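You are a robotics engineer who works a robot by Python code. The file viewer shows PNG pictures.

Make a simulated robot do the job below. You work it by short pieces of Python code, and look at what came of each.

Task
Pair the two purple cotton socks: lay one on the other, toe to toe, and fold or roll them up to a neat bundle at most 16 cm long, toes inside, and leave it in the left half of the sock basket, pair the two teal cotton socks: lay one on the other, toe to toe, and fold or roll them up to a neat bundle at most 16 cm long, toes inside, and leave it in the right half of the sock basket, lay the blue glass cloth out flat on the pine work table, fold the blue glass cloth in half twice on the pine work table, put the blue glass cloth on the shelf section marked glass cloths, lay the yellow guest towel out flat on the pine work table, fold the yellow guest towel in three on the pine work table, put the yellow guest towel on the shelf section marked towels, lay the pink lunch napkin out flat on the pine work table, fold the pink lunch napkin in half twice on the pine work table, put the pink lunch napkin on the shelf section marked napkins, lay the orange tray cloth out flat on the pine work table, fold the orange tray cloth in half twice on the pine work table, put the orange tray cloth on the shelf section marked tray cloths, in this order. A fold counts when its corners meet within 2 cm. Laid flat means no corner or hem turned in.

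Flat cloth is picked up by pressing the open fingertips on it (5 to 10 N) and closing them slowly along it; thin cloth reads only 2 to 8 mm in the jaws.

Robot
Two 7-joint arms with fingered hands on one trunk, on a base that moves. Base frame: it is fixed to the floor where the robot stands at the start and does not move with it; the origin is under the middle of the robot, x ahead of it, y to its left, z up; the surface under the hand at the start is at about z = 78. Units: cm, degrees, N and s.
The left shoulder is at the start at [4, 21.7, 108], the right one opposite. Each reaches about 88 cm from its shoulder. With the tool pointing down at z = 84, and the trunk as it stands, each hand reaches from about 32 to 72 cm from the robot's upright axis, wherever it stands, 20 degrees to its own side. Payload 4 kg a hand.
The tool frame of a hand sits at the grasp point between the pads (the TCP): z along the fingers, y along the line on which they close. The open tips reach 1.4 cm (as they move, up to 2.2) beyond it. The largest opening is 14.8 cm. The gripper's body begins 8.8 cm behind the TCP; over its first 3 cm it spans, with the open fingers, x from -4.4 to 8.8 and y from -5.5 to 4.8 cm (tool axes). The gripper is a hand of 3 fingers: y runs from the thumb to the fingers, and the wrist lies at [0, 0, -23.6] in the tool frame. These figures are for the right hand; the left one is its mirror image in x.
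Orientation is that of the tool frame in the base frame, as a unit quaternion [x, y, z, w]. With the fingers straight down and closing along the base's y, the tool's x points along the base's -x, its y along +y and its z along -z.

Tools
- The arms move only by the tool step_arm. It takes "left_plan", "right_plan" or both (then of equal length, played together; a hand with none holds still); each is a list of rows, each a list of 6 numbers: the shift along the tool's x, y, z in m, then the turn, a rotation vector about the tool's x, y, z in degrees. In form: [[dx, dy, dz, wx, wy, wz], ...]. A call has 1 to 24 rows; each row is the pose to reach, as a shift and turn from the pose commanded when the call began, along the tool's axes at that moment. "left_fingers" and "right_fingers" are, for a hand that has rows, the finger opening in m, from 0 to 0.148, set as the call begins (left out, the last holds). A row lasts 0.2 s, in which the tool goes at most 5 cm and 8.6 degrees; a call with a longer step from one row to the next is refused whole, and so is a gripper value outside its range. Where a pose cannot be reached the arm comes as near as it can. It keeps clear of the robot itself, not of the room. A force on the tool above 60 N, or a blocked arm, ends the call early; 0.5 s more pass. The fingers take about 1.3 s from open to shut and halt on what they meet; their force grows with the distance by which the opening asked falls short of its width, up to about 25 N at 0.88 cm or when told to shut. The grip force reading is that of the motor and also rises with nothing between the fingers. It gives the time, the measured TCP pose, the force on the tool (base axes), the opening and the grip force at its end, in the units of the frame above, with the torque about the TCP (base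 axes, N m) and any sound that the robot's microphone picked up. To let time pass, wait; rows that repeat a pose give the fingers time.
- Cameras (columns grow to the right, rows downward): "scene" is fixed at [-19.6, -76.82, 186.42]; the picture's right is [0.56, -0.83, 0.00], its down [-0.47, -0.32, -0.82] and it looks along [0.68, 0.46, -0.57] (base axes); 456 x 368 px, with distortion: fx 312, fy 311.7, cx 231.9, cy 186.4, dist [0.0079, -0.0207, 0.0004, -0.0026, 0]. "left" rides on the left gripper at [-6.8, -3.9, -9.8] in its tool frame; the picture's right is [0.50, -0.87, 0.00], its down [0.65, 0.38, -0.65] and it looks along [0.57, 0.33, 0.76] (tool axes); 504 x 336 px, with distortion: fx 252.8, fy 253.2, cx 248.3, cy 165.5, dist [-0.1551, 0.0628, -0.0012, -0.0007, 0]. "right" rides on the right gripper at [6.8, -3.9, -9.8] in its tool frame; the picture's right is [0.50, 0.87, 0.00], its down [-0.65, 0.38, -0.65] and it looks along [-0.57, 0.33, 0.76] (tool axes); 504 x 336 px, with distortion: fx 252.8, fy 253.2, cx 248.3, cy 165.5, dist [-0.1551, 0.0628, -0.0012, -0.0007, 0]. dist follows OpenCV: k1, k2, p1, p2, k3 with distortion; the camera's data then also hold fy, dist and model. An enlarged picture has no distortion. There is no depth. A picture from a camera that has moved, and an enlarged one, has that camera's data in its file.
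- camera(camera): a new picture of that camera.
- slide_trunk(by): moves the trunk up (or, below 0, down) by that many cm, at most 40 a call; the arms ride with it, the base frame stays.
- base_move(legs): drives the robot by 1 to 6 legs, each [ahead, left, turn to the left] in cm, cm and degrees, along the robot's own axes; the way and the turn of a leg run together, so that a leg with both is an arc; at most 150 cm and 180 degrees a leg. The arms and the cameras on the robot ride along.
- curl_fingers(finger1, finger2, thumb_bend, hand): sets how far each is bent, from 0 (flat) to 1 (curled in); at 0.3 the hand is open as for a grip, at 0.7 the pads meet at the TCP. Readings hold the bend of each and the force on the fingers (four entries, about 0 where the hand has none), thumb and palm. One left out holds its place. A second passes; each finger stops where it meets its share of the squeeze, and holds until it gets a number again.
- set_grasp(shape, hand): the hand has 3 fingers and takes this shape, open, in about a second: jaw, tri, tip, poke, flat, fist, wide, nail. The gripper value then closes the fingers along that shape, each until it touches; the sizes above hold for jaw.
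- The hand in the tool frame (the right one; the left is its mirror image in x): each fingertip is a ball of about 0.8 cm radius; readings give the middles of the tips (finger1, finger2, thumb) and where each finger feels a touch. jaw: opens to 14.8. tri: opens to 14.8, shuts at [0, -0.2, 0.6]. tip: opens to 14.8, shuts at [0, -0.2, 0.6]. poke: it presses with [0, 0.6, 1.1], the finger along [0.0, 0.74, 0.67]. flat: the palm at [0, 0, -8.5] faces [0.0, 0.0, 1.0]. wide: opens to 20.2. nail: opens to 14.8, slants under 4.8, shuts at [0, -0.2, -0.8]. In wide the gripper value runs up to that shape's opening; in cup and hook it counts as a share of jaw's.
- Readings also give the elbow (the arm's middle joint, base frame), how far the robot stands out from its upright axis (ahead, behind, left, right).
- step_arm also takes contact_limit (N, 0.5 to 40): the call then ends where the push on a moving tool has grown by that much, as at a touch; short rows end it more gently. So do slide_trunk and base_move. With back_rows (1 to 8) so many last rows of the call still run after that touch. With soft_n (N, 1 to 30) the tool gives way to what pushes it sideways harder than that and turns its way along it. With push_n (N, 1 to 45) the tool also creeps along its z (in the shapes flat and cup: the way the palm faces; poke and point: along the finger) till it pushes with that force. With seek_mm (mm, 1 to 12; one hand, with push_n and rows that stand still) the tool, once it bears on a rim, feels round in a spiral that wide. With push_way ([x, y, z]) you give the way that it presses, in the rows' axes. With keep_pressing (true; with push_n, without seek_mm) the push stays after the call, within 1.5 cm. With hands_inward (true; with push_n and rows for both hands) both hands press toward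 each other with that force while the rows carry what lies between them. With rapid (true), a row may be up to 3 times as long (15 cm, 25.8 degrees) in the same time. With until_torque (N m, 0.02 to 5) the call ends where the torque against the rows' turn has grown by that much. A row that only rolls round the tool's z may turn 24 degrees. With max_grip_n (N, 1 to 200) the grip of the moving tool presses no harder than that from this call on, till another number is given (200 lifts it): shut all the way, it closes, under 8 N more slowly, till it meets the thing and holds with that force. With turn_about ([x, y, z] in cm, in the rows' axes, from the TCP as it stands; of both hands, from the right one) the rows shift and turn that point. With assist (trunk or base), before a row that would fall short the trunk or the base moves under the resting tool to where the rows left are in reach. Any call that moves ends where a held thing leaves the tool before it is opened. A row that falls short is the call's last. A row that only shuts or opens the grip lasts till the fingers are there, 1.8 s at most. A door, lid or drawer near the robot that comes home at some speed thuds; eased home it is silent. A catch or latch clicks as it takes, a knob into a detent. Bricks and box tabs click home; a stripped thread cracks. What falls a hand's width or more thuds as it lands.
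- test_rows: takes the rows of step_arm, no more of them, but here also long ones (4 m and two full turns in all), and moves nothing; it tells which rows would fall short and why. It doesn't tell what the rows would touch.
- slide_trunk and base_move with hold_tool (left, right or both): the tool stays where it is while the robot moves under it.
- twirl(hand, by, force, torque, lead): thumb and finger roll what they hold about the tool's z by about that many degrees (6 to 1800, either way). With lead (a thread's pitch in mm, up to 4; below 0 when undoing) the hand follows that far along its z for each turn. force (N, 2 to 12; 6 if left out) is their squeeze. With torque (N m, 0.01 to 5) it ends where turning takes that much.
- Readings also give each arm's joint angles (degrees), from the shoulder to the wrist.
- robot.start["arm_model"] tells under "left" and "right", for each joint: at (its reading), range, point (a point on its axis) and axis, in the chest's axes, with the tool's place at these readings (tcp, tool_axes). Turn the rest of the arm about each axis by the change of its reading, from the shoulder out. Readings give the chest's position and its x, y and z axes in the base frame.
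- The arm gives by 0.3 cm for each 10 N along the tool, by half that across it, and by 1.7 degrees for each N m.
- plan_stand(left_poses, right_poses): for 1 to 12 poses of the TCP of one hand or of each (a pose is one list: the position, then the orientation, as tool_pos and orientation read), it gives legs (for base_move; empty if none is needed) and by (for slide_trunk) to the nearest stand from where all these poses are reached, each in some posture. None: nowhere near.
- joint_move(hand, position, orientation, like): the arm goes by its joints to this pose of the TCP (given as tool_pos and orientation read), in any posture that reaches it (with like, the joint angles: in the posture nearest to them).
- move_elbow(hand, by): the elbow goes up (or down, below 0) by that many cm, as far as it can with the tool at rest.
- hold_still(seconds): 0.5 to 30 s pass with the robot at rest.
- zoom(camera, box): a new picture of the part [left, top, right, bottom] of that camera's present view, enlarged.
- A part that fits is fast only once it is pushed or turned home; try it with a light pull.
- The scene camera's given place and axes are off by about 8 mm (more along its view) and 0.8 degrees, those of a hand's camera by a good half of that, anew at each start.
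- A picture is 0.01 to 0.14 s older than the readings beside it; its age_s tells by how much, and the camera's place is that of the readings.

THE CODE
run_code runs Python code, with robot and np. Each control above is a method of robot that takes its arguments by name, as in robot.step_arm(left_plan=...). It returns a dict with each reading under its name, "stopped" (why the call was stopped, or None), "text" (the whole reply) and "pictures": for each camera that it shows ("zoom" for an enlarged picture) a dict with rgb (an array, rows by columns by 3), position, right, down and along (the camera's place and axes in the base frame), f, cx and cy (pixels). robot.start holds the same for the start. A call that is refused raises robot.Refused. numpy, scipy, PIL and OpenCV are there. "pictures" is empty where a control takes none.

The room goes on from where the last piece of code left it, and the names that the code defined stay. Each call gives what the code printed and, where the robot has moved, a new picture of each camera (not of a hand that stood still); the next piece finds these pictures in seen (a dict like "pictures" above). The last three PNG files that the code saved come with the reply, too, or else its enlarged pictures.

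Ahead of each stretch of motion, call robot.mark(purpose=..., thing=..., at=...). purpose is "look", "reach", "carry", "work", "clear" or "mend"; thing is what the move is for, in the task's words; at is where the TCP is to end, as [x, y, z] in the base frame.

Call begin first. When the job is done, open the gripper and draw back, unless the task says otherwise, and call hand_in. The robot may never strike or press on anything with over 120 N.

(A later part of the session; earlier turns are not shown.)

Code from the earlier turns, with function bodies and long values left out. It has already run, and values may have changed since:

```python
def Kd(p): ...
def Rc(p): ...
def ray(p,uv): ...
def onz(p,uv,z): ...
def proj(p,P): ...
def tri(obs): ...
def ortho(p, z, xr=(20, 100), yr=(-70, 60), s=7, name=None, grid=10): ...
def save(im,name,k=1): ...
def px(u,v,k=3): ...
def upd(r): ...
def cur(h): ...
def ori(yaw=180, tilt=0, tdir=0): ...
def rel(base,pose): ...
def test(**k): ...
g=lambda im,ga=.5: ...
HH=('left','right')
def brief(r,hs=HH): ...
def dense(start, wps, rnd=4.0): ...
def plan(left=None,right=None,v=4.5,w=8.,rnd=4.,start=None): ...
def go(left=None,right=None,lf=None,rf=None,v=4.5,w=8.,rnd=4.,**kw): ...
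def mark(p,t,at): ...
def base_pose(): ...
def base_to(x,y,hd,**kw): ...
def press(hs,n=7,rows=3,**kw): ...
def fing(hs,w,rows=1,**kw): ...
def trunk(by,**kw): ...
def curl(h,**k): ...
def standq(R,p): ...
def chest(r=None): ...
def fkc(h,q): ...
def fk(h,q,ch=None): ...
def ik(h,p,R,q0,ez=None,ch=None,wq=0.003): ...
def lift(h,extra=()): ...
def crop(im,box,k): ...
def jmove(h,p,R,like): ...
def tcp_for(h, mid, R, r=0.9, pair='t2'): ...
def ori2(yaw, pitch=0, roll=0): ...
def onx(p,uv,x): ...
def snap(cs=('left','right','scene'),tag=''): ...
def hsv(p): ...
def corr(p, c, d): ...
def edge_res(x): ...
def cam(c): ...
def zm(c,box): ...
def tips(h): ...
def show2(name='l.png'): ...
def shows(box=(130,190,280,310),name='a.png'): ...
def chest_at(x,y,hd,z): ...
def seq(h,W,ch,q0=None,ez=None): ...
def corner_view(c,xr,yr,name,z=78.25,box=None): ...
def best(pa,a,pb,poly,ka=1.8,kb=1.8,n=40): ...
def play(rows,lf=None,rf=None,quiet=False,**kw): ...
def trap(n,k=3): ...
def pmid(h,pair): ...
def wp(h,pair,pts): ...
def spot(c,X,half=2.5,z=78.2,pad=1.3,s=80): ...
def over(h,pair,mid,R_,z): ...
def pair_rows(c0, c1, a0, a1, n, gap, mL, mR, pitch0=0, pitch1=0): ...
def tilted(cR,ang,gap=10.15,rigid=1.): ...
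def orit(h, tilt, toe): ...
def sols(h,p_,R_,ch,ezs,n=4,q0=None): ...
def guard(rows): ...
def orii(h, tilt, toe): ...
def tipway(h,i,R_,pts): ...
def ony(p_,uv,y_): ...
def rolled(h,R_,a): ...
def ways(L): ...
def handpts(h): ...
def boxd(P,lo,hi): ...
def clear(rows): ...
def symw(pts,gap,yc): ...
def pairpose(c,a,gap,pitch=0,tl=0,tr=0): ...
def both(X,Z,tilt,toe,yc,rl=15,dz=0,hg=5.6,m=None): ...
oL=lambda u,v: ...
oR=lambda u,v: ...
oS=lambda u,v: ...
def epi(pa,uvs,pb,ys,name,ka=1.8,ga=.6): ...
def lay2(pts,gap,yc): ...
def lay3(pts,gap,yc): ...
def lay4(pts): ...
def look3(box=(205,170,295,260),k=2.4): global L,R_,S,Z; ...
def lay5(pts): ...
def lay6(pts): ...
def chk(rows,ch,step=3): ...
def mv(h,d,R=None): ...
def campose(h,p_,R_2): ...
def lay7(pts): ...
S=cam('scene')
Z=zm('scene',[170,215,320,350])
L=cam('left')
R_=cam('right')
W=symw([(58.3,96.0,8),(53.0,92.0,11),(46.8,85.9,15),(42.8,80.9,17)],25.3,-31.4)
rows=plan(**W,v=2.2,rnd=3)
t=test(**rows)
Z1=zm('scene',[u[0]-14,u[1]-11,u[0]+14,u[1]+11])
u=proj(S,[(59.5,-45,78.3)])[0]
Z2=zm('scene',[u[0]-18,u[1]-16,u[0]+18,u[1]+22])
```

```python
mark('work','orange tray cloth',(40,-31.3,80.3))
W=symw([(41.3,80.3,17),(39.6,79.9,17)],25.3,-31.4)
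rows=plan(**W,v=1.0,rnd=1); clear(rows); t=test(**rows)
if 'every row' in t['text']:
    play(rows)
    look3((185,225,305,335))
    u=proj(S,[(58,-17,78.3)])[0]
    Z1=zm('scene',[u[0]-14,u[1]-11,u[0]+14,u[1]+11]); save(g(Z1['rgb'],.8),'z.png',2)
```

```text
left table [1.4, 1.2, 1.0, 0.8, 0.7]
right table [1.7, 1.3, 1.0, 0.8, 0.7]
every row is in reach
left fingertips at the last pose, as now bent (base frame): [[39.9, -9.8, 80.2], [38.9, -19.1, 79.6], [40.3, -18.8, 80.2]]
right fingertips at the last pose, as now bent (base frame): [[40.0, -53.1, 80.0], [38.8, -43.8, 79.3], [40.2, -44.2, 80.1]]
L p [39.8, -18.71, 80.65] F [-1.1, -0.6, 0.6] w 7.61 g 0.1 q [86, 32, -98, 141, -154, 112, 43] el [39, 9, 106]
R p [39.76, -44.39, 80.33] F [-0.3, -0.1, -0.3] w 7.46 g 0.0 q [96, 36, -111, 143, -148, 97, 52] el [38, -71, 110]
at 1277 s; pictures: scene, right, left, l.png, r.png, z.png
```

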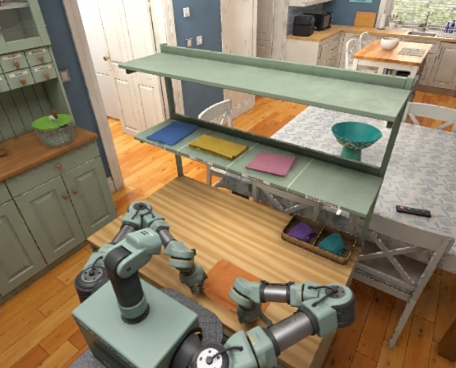

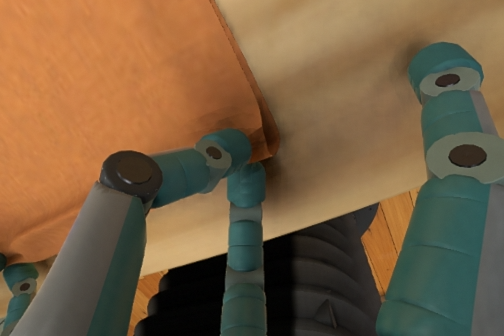

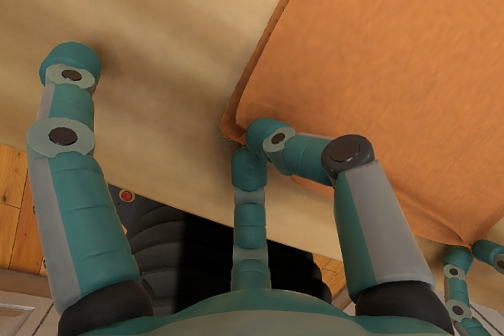

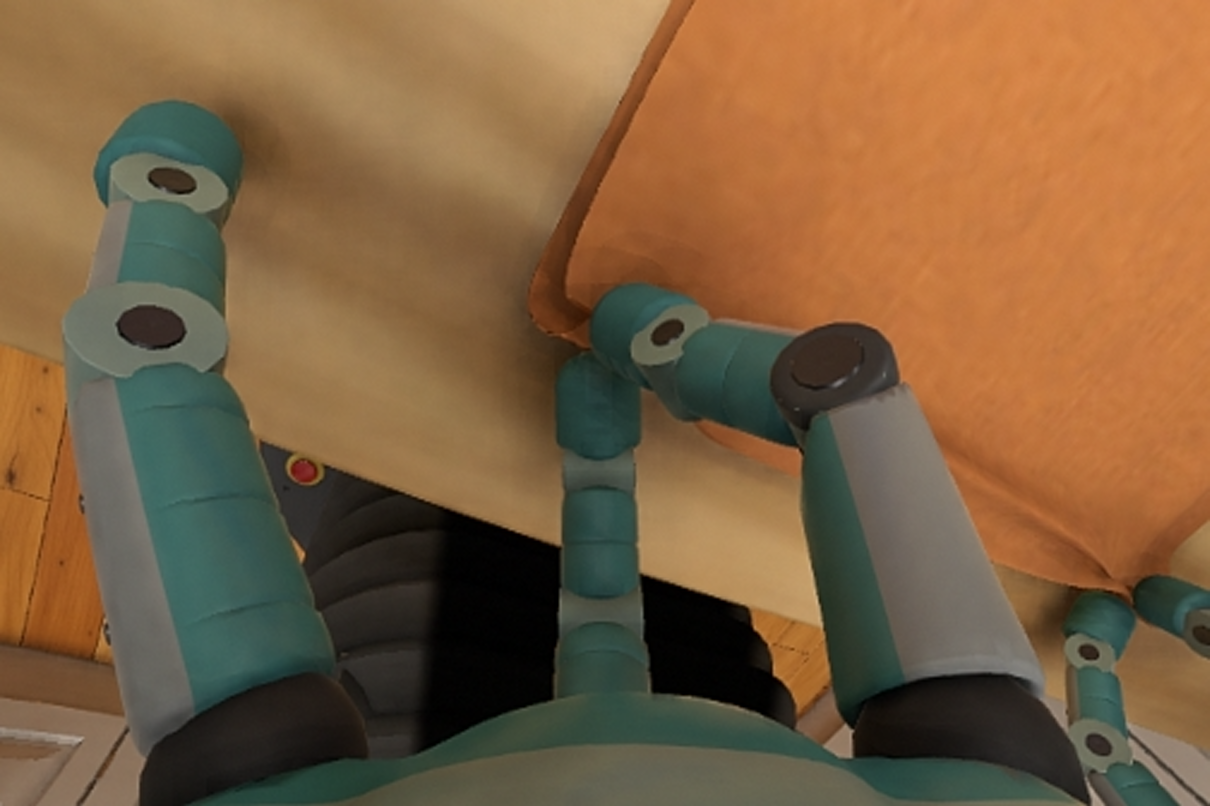

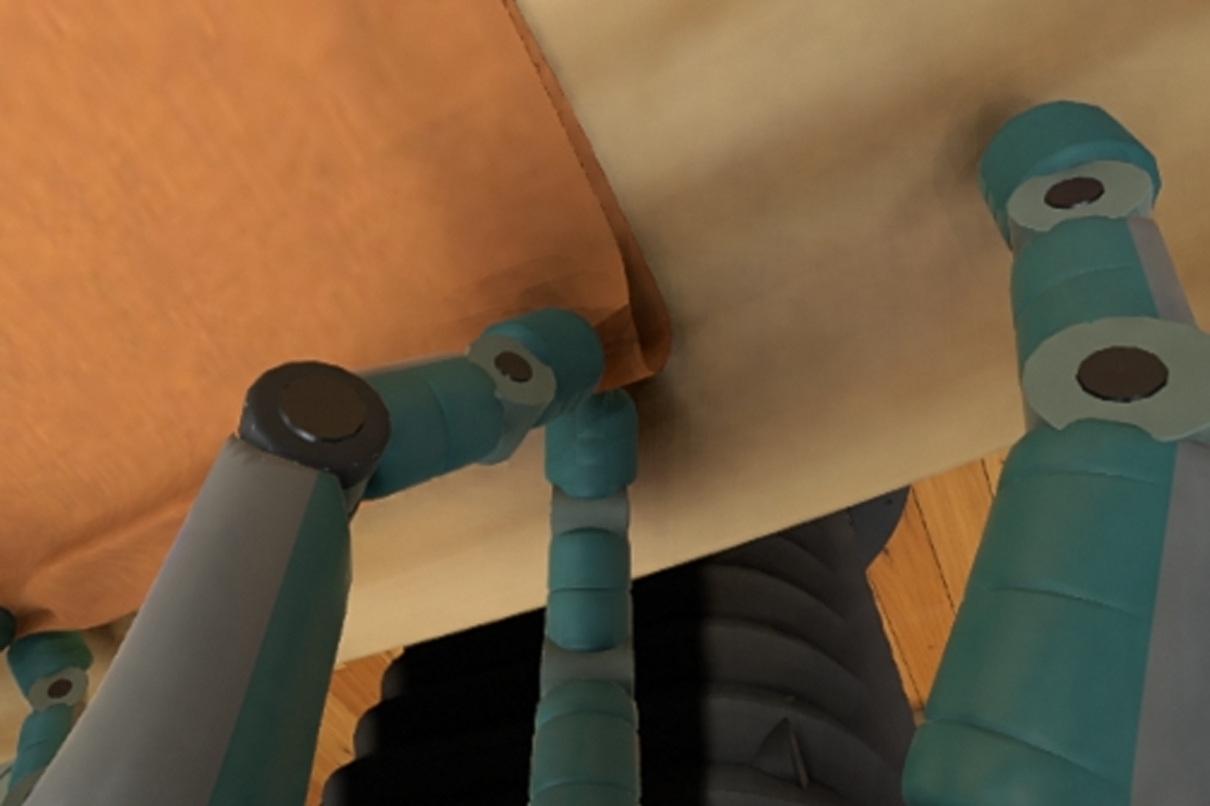

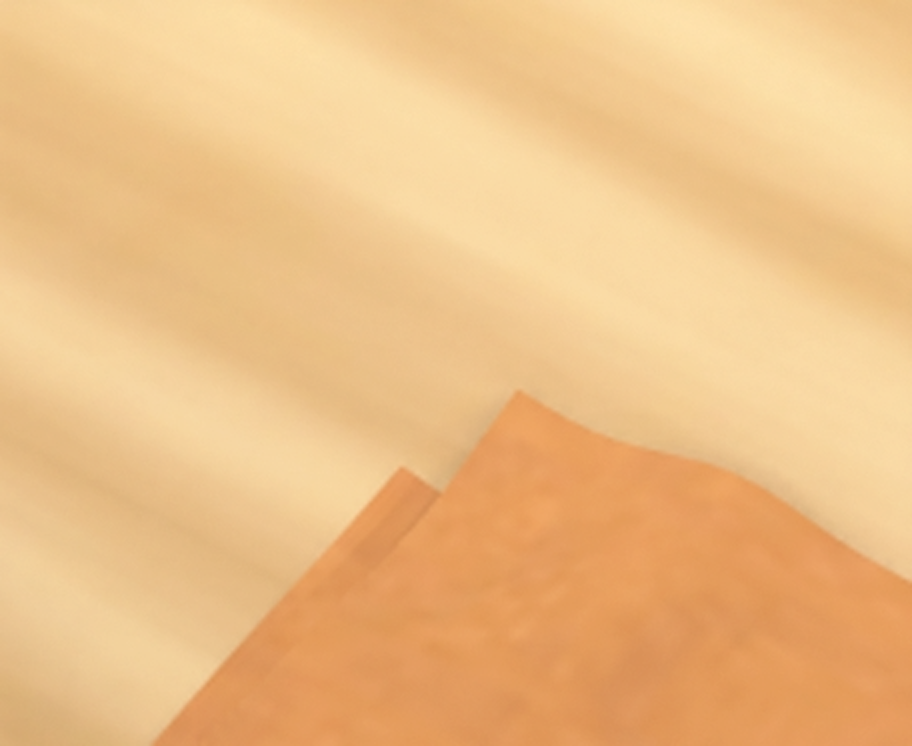

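```python
mark('mend','orange tray cloth',(43,-31.3,98.5))
W=symw([(41,83,14),(44.5,91,8),(44.5,96,3),(42.5,98.3,0)],25.3,-31.4)
rows=plan(**W,v=2.4,rnd=3); clear(rows)
W2=symw([(44.6,95.8,-3),(49.8,91.9,-6),(56,85.9,-8),(59.9,80.7,-9)],25.3,-31.4)
t=test(**{h:rows[h]+W2[h] for h in HH})
if 'every row' in t['text']:
    play(rows)
    look3((165,215,305,345))
```

```text
left table [1.8, 3.8, 5.8, 7.8, 9.9, 12.1, 14.3, 16.6, 18.5, 19.3]
right table [1.7, 3.7, 5.8, 7.8, 9.9, 12.1, 14.3, 16.6, 18.5, 19.3]
every row is in reach
left fingertips at the last pose, as now bent (base frame): [[60.4, -9.6, 80.7], [59.2, -18.9, 80.6], [60.8, -18.6, 80.6]]
right fingertips at the last pose, as now bent (base frame): [[60.5, -53.1, 80.7], [59.1, -43.8, 80.6], [60.7, -44.1, 80.7]]
L p [42.74, -18.36, 98.55] F [0.6, 0.4, -1.1] w 7.61 g 0.0 q [106, 33, -83, 116, -112, 121, 14] el [38, 9, 118]
R p [43.02, -44.29, 98.52] F [0.8, -0.4, -0.4] w 7.46 g 0.2 q [117, 36, -98, 117, -101, 107, 15] el [34, -71, 122]
at 1280 s; pictures: scene, right, left, z.png, l.png, r.png
```

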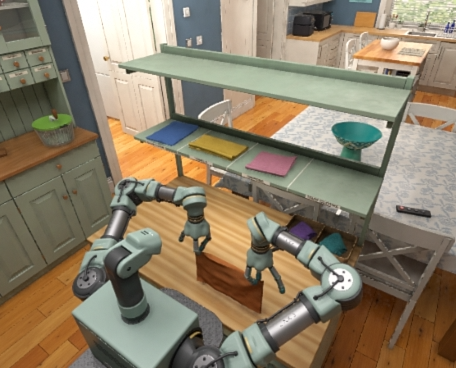

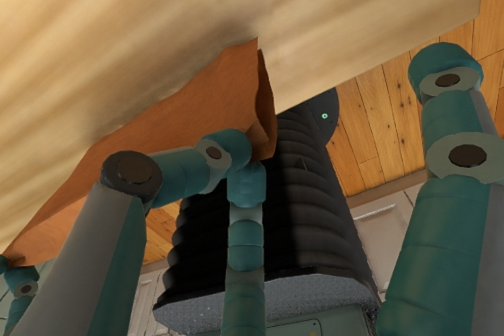

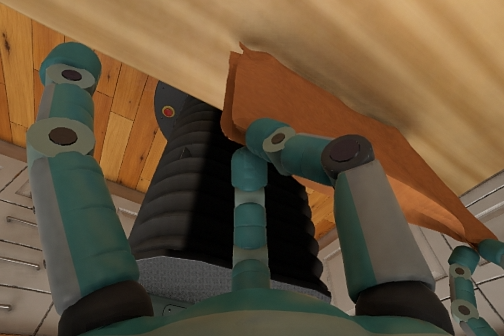

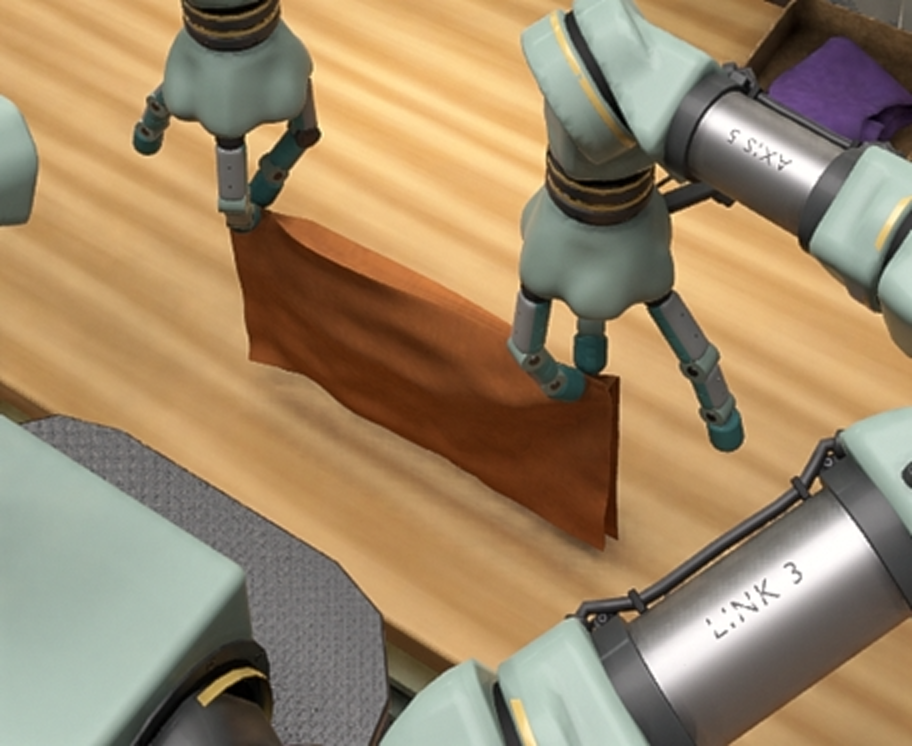

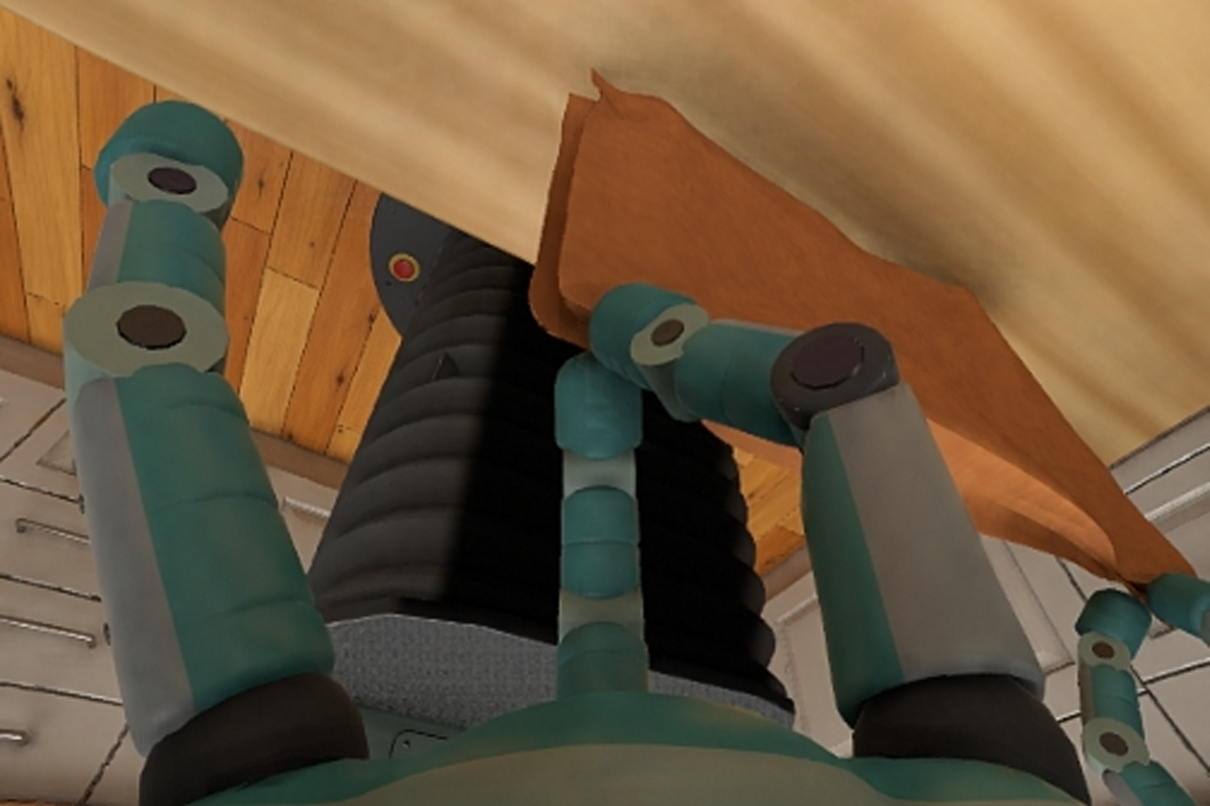

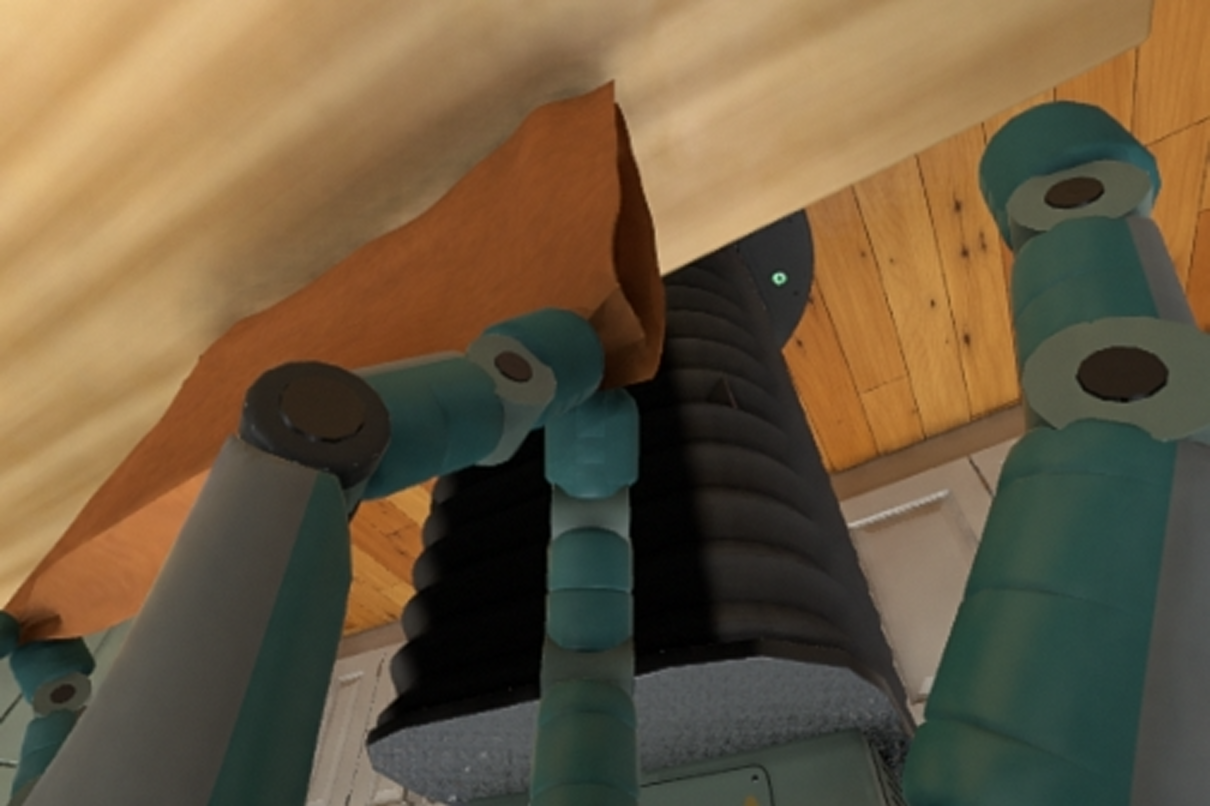

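```python
print('R near',tri([(Z,px(604,549,2)),(R_,px(619,107,2.4))]))
print('R far',tri([(Z,px(618,540,2)),(R_,px(613,79,2.4))]))
print('L near',tri([(Z,px(249,360,2)),(L,px(569,93,2.4))]))
for z in (79,80,81): print(onz(L,[px(569,93,2.4),px(592,67,2.4)],z).round(1).tolist())
```

```text
R near (array([ 43.01, -45.77,  80.94]), [0.14096672799413085, 0.14096672799413712])
R far (array([ 44.13, -46.14,  80.82]), [0.1893448300458788, 0.18934483004587324])
L near (array([ 42.94, -16.48,  80.15]), [0.03837881915434998, 0.038378819154350555])
[[42.7, -16.6, 79.0], [44.2, -17.0, 79.0]]
[[42.9, -16.5, 80.0], [44.4, -16.9, 80.0]]
[[43.2, -16.4, 81.0], [44.6, -16.8, 81.0]]
at 1280 s; pictures: none, as the robot has not moved
```

```python
mark('work','orange tray cloth',(59.5,-31.3,80.8))
W=symw([(44.3,95.7,-3),(49.4,91.8,-7),(55.6,85.8,-11),(59.4,80.6,-13)],25.3,-31.4)
rows=plan(**W,v=2.2,rnd=3); clear(rows); t=test(**rows)
if 'every row' in t['text']:
    play(rows)
    look3((175,225,315,345))
    save(np.hstack([ortho(p,78.4,(32,70),(-52,-10),12,grid=5)[0] for p in (L,R_,Z)]),'z.png')
```

```text
left table [18.2, 16.7, 15.4, 14.2, 12.9, 11.6, 10.2, 8.7, 7.2, 5.7, 4.0, 2.4, 1.6]
right table [18.2, 16.7, 15.5, 14.2, 12.9, 11.6, 10.1, 8.7, 7.2, 5.6, 4.0, 2.3, 1.6]
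every row is in reach
left fingertips at the last pose, as now bent (base frame): [[60.1, -9.6, 81.0], [58.9, -18.9, 80.9], [60.5, -18.6, 80.8]]
right fingertips at the last pose, as now bent (base frame): [[59.8, -53.1, 80.8], [58.5, -43.9, 80.8], [60.1, -44.2, 80.7]]
L p [60.2, -18.16, 81.3] F [-0.7, 0.2, 0.1] w 7.61 g 0.0 q [90, 16, -99, 59, -113, 111, -24] el [42, -1, 108]
R p [60.08, -44.42, 81.07] F [0.1, -0.5, 0.4] w 7.45 g 0.1 q [95, 17, -111, 61, -100, 103, -23] el [42, -60, 111]
at 1283 s; pictures: scene, right, left, l.png, r.png, z.png
```

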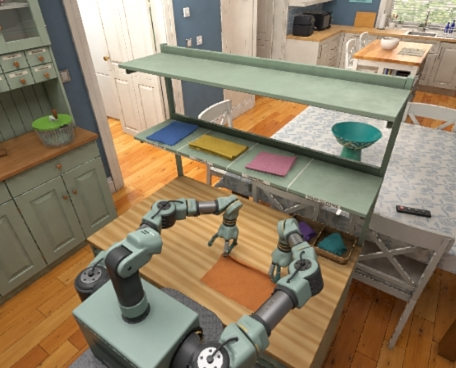

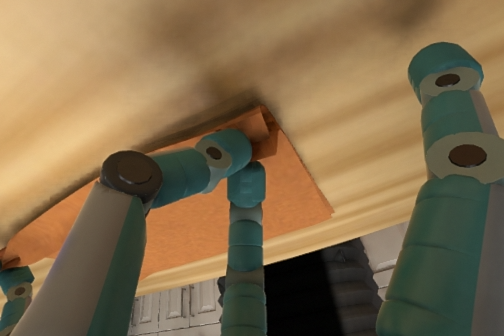

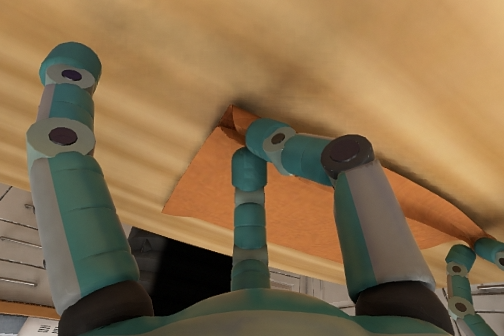

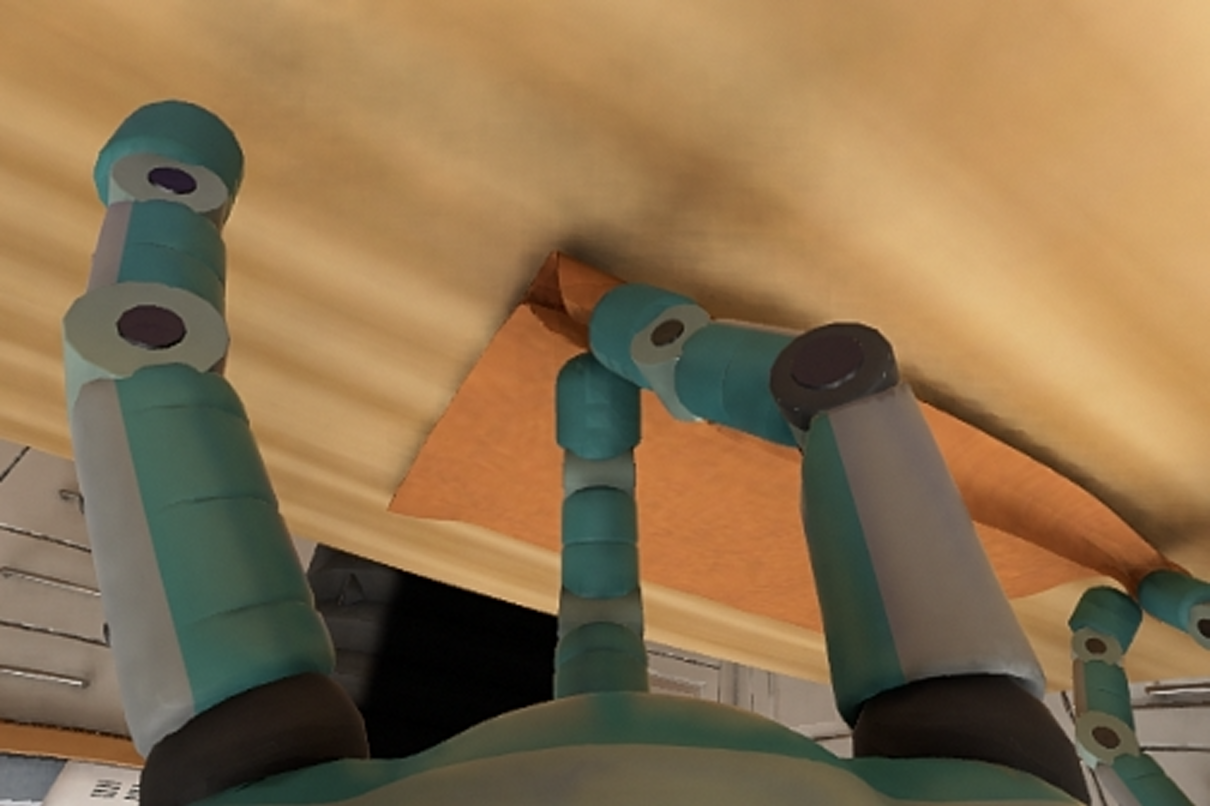

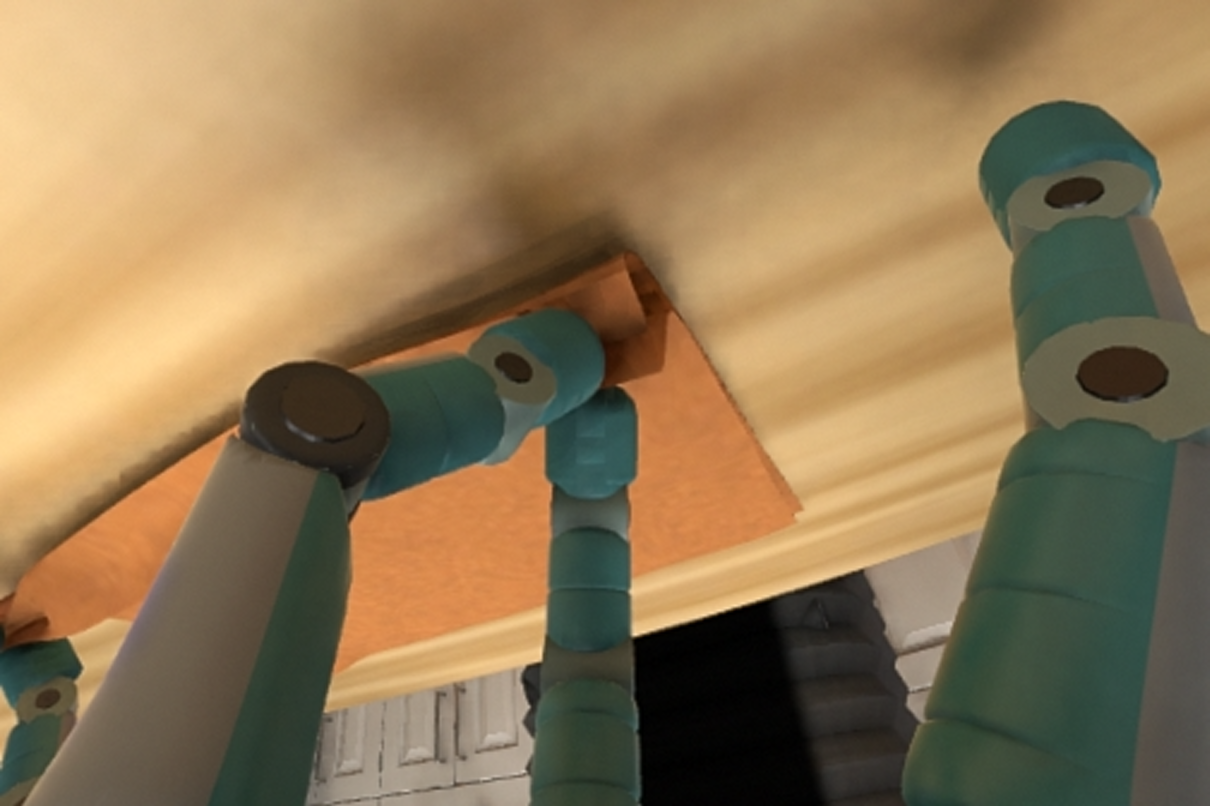

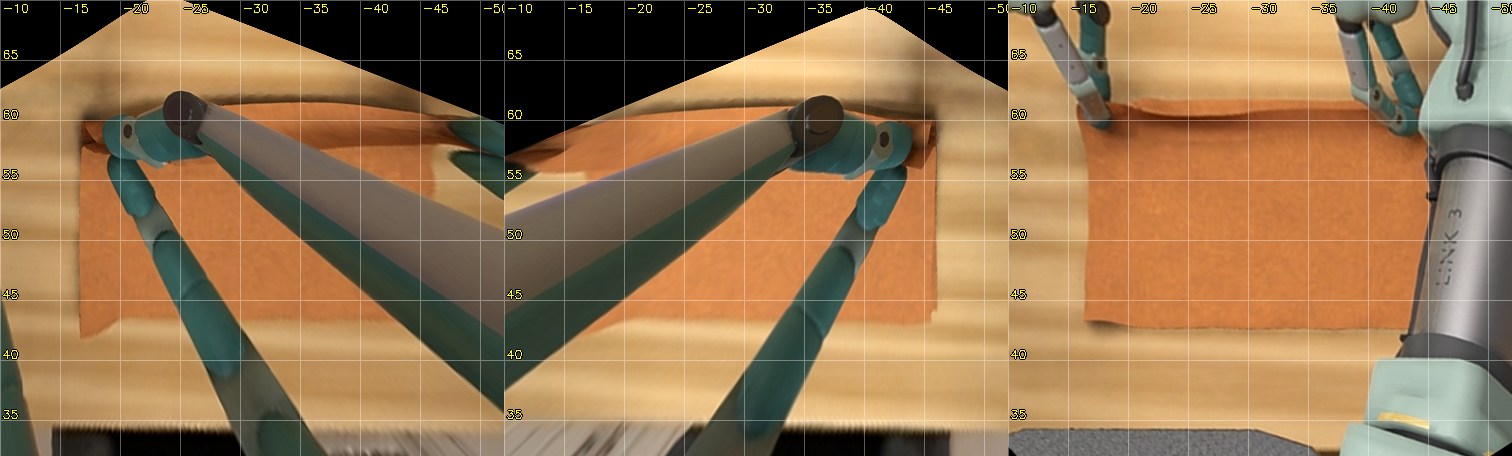

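```python
u=proj(S,[(43.5,-17.5,78.3)])[0]
Z1=zm('scene',[u[0]-12,u[1]-10,u[0]+12,u[1]+10]); save(g(Z1['rgb'],.7),'a.png',2)
zl=zm('left',[145,180,215,235]); save(g(zl['rgb'],.7),'b.png',2)
zr=zm('right',[300,180,360,230]); save(g(zr['rgb'],.7),'c.png',2)
```

```text
at 1283 s; pictures: a.png, b.png, c.png
```

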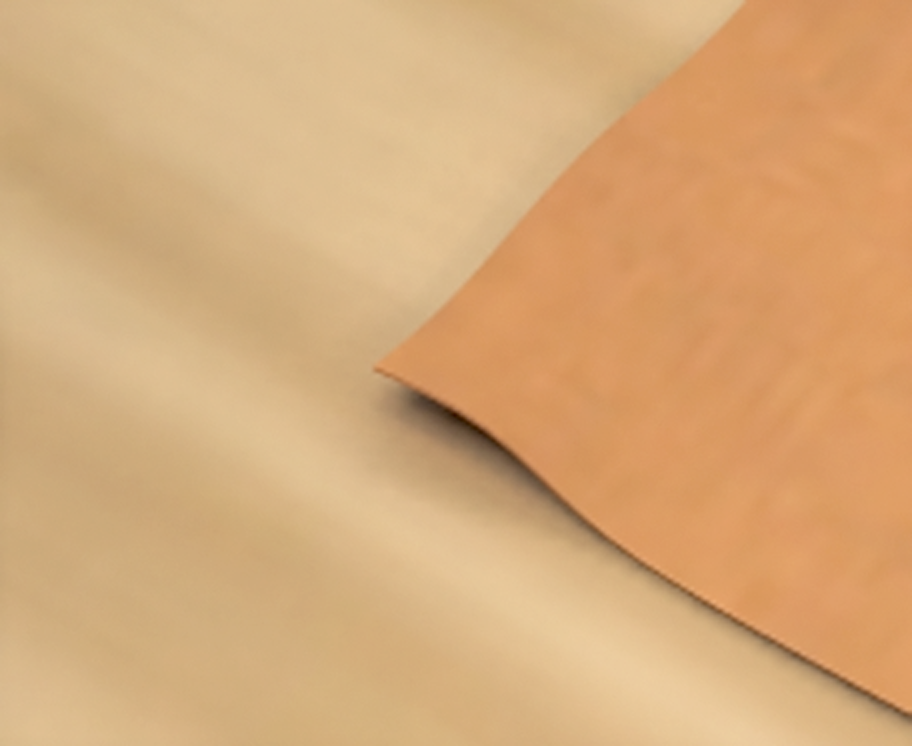

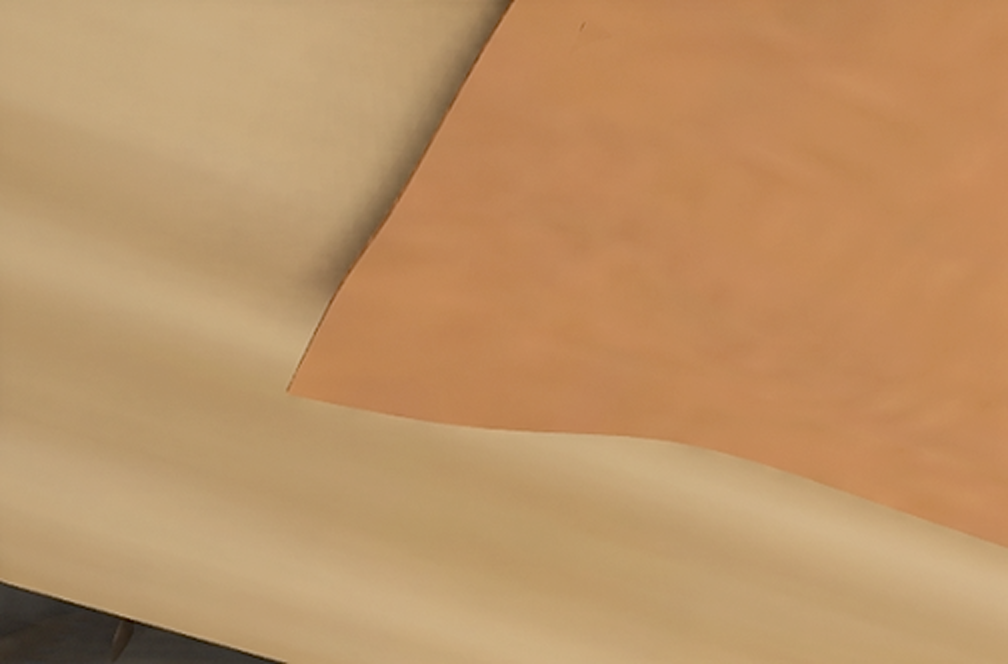

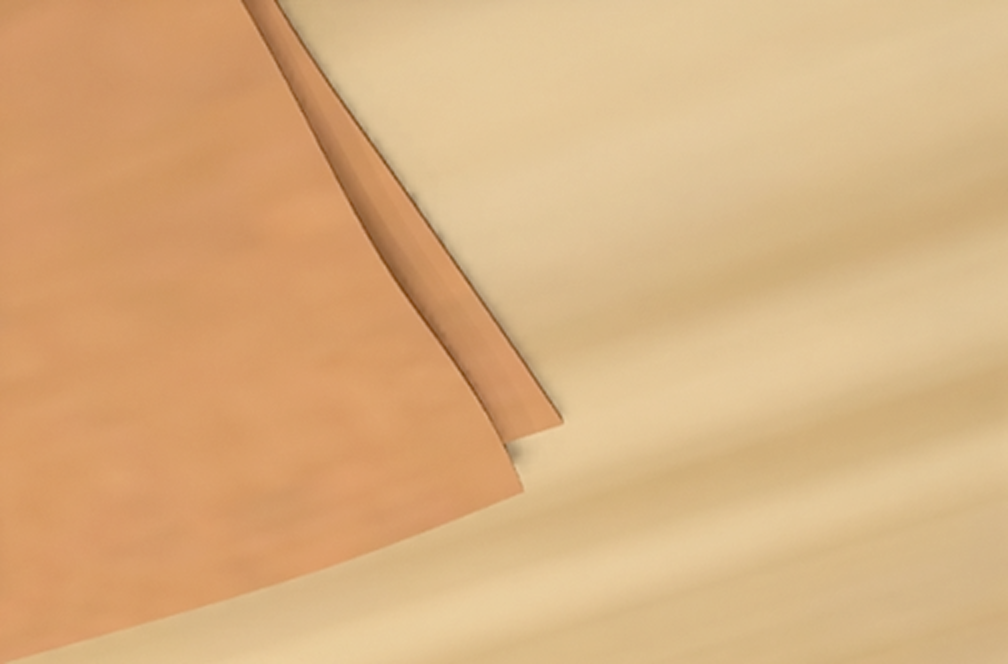

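```python
print(tri([(Z1,px(375,369,2)),(zl,px(289,391,2))]))
print(onz(zr,[px(523,491,2)],78.5).round(2),onz(zr,[px(564,423,2)],78.2).round(2))
print(onz(Z1,[px(410,398,2),px(450,425,2),px(620,550,2)],78.0).round(2))
a=Z1['rgb'].astype(float)/255; save((np.clip(a[160:260,170:290]*1.5,0,1)**.5*255).astype(np.uint8),'a.png',8)
```

```text
(array([ 42.93, -16.66,  78.93]), [0.04167795250711907, 0.04167795250712876])
[[ 43.24 -45.58  78.5 ]] [[ 43.53 -46.08  78.2 ]]
[[ 43.34 -16.78  78.  ]
 [ 43.29 -17.51  78.  ]
 [ 42.91 -20.66  78.  ]]
at 1283 s; pictures: a.png
```

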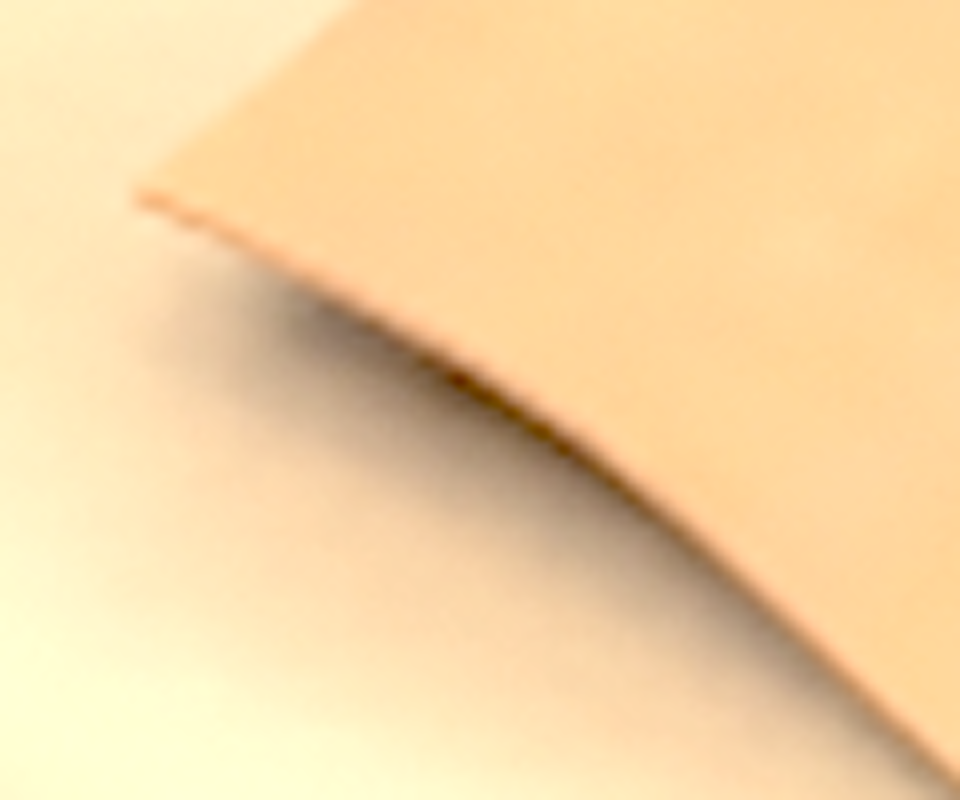

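```python
mark('clear','orange tray cloth',(59,-31.3,86))
curl('left',thumb_bend=.575); curl('right',thumb_bend=.575)
rows=plan(left=[mv('left',(-0.5,0,2.5)),(np.array([60,-21,88.]),ori2(115,-3)),(np.array([61.5,-30.5,88.]),ori(60))],
          right=[mv('right',(-0.5,0,2.5)),(np.array([49,-42,88.]),ori2(175,0)),(np.array([43,-32.5,87.]),ori(120))],v=3.5,w=8,rnd=2.5)
clear(rows); t=test(**rows)
if 'every row' in t['text']:
    mark('reach','orange tray cloth',(43,-32.5,87))
    r=play(rows)
    look3((175,225,315,345))
    save(np.hstack([ortho(p,78.4,(32,70),(-52,-10),12,grid=5)[0] for p in (L,R_,Z)]),'z.png')
```

```text
left bend [0.25, 0.74, 0.57] tips [[-7.55, 4.41, 0.29], [0.07, 0.07, 0.12], [-0.04, -3.09, 0.55]] w 9.22 g 0.0 ff [0.0, 0.0, 0.0, 0.1, 0.0, 0.0] F [-1.1, 0.0, 0.6] None
right bend [0.25, 0.74, 0.58] tips [[7.63, 4.37, 0.3], [-0.09, 0.08, 0.09], [0.02, -3.14, 0.6]] w 9.14 g 0.0 ff [0.0, 0.0, 0.1, 0.0, 0.0, 0.0] F [-0.4, 0.2, -1.2] None
left table [3.0, 4.5, 5.4, 6.3, 7.1, 7.8, 8.3, 8.5, 8.5, 8.5, 8.5, 8.5, 8.5, 8.5]
right table [2.7, 4.2, 5.2, 6.2, 7.2, 8.1, 8.3, 8.3, 8.1, 8.0, 7.8, 7.7, 7.6, 7.5]
every row is in reach
left fingertips at the last pose, as now bent (base frame): [[70.2, -30.7, 87.7], [61.4, -30.6, 87.9], [59.8, -33.5, 87.4]]
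right fingertips at the last pose, as now bent (base frame): [[34.0, -32.5, 86.8], [42.8, -32.3, 87.0], [44.3, -35.2, 86.5]]
L p [61.55, -30.74, 87.92] F [0.1, 0.4, 0.2] w 9.26 g 0.2 q [99, 3, -102, 60, -108, 102, -96] el [43, -10, 113]
R p [42.71, -32.46, 87.06] F [-0.1, 0.5, -0.6] w 9.2 g 0.0 q [96, 18, -92, 114, -119, 106, 122] el [42, -60, 112]
at 1289 s; pictures: scene, right, left, l.png, r.png, z.png
```

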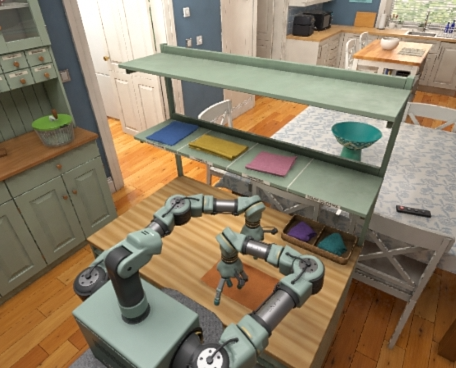

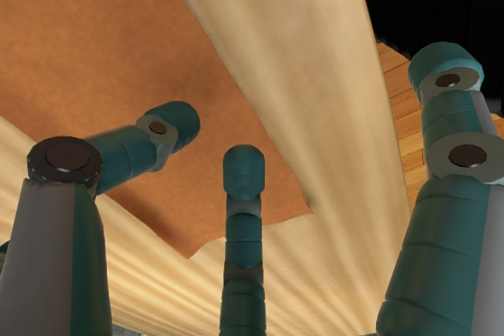

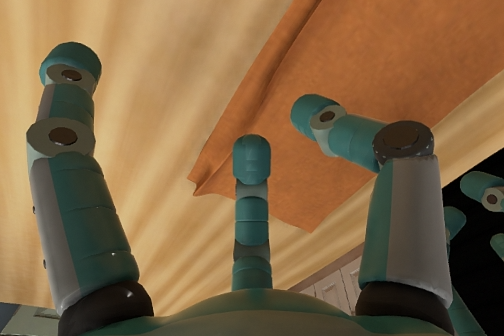

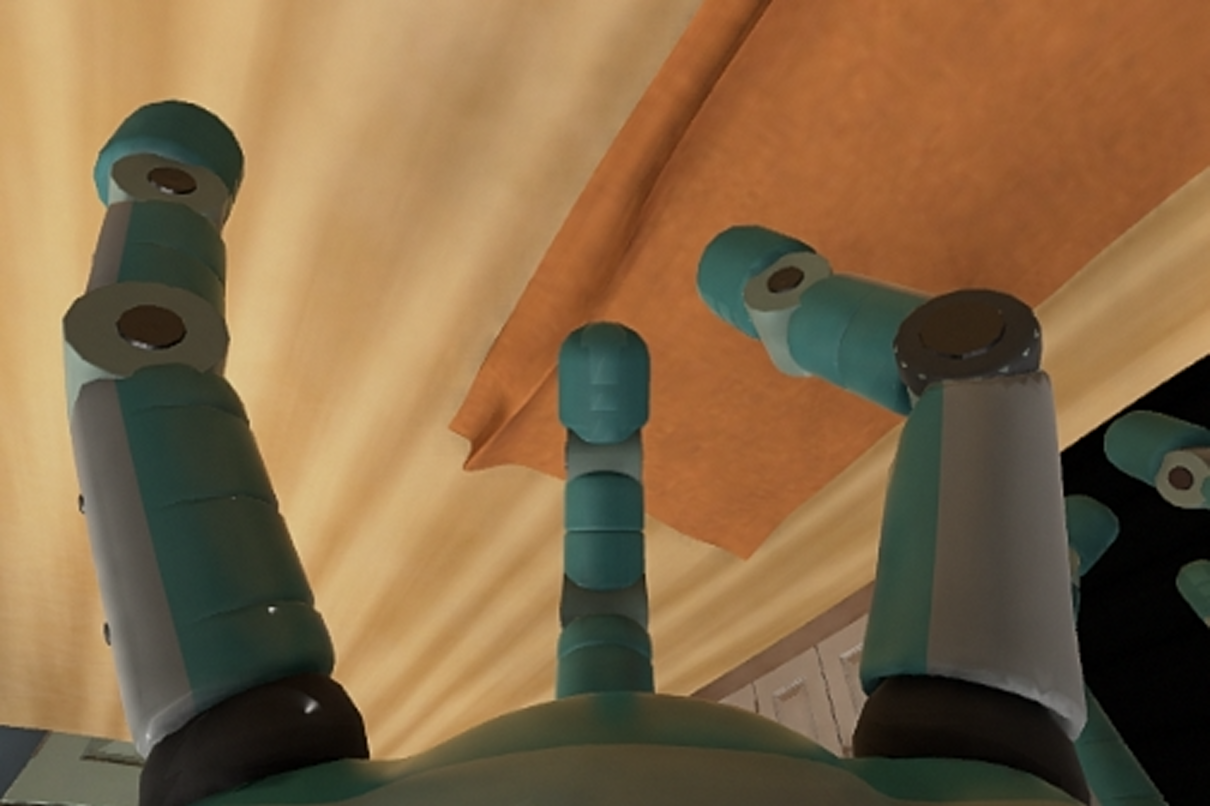

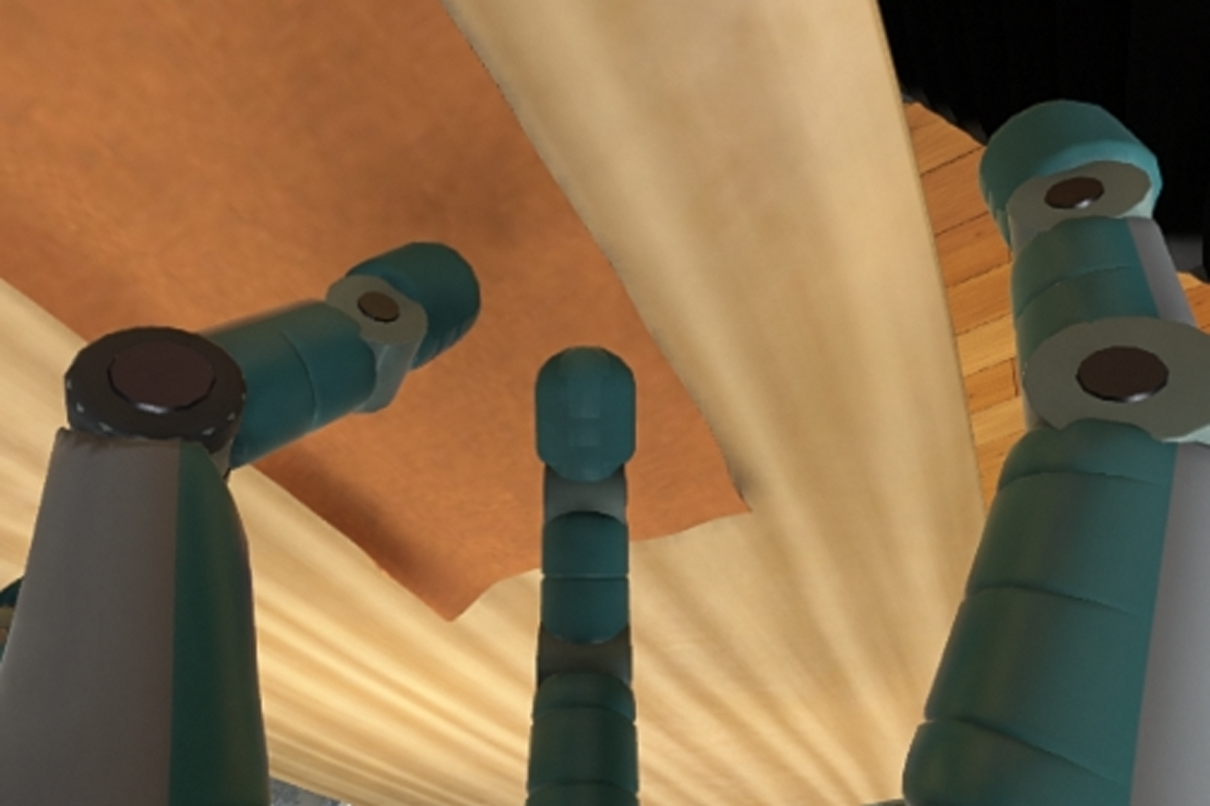

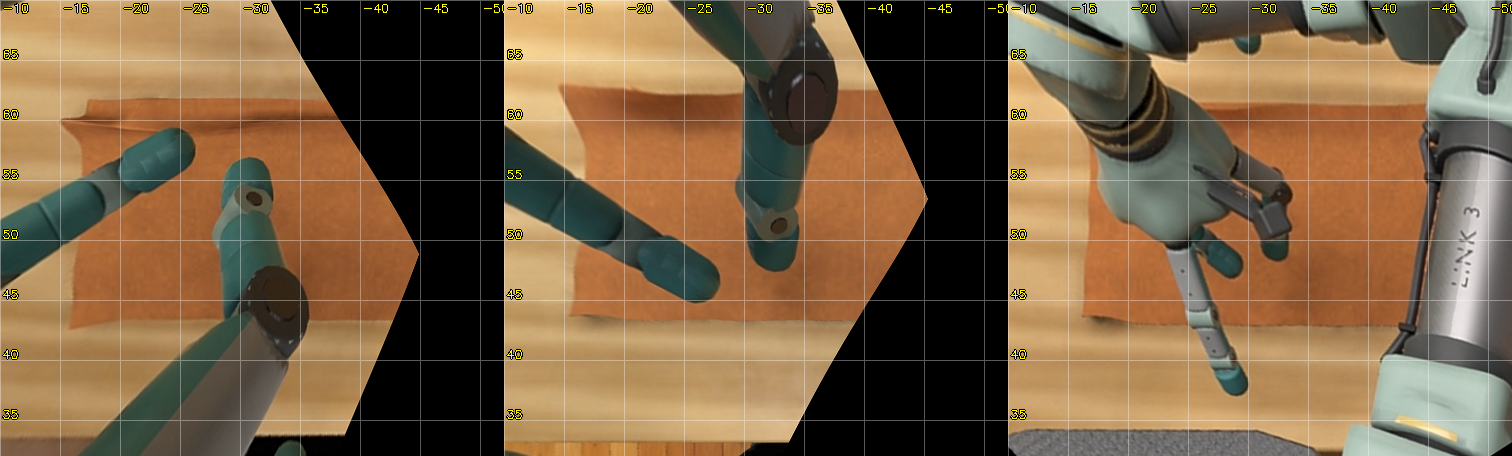

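```python
zr=zm('right',[280,175,330,225]); save(g(zr['rgb'],.55),'a.png',2)
zl=zm('left',[175,140,245,205]); save(g(zl['rgb'],.6),'b.png',2)
zl2=zm('left',[270,195,345,245]); save(g(zl2['rgb'],.6),'c.png',2)
print(tri([(L,px(463,469,2.4)),(R_,px(452,622,2.4))]))
```

```text
(array([ 60.46, -16.86,  80.11]), [0.0750306604176567, 0.07503066041765821])
at 1289 s; pictures: a.png, b.png, c.png
```

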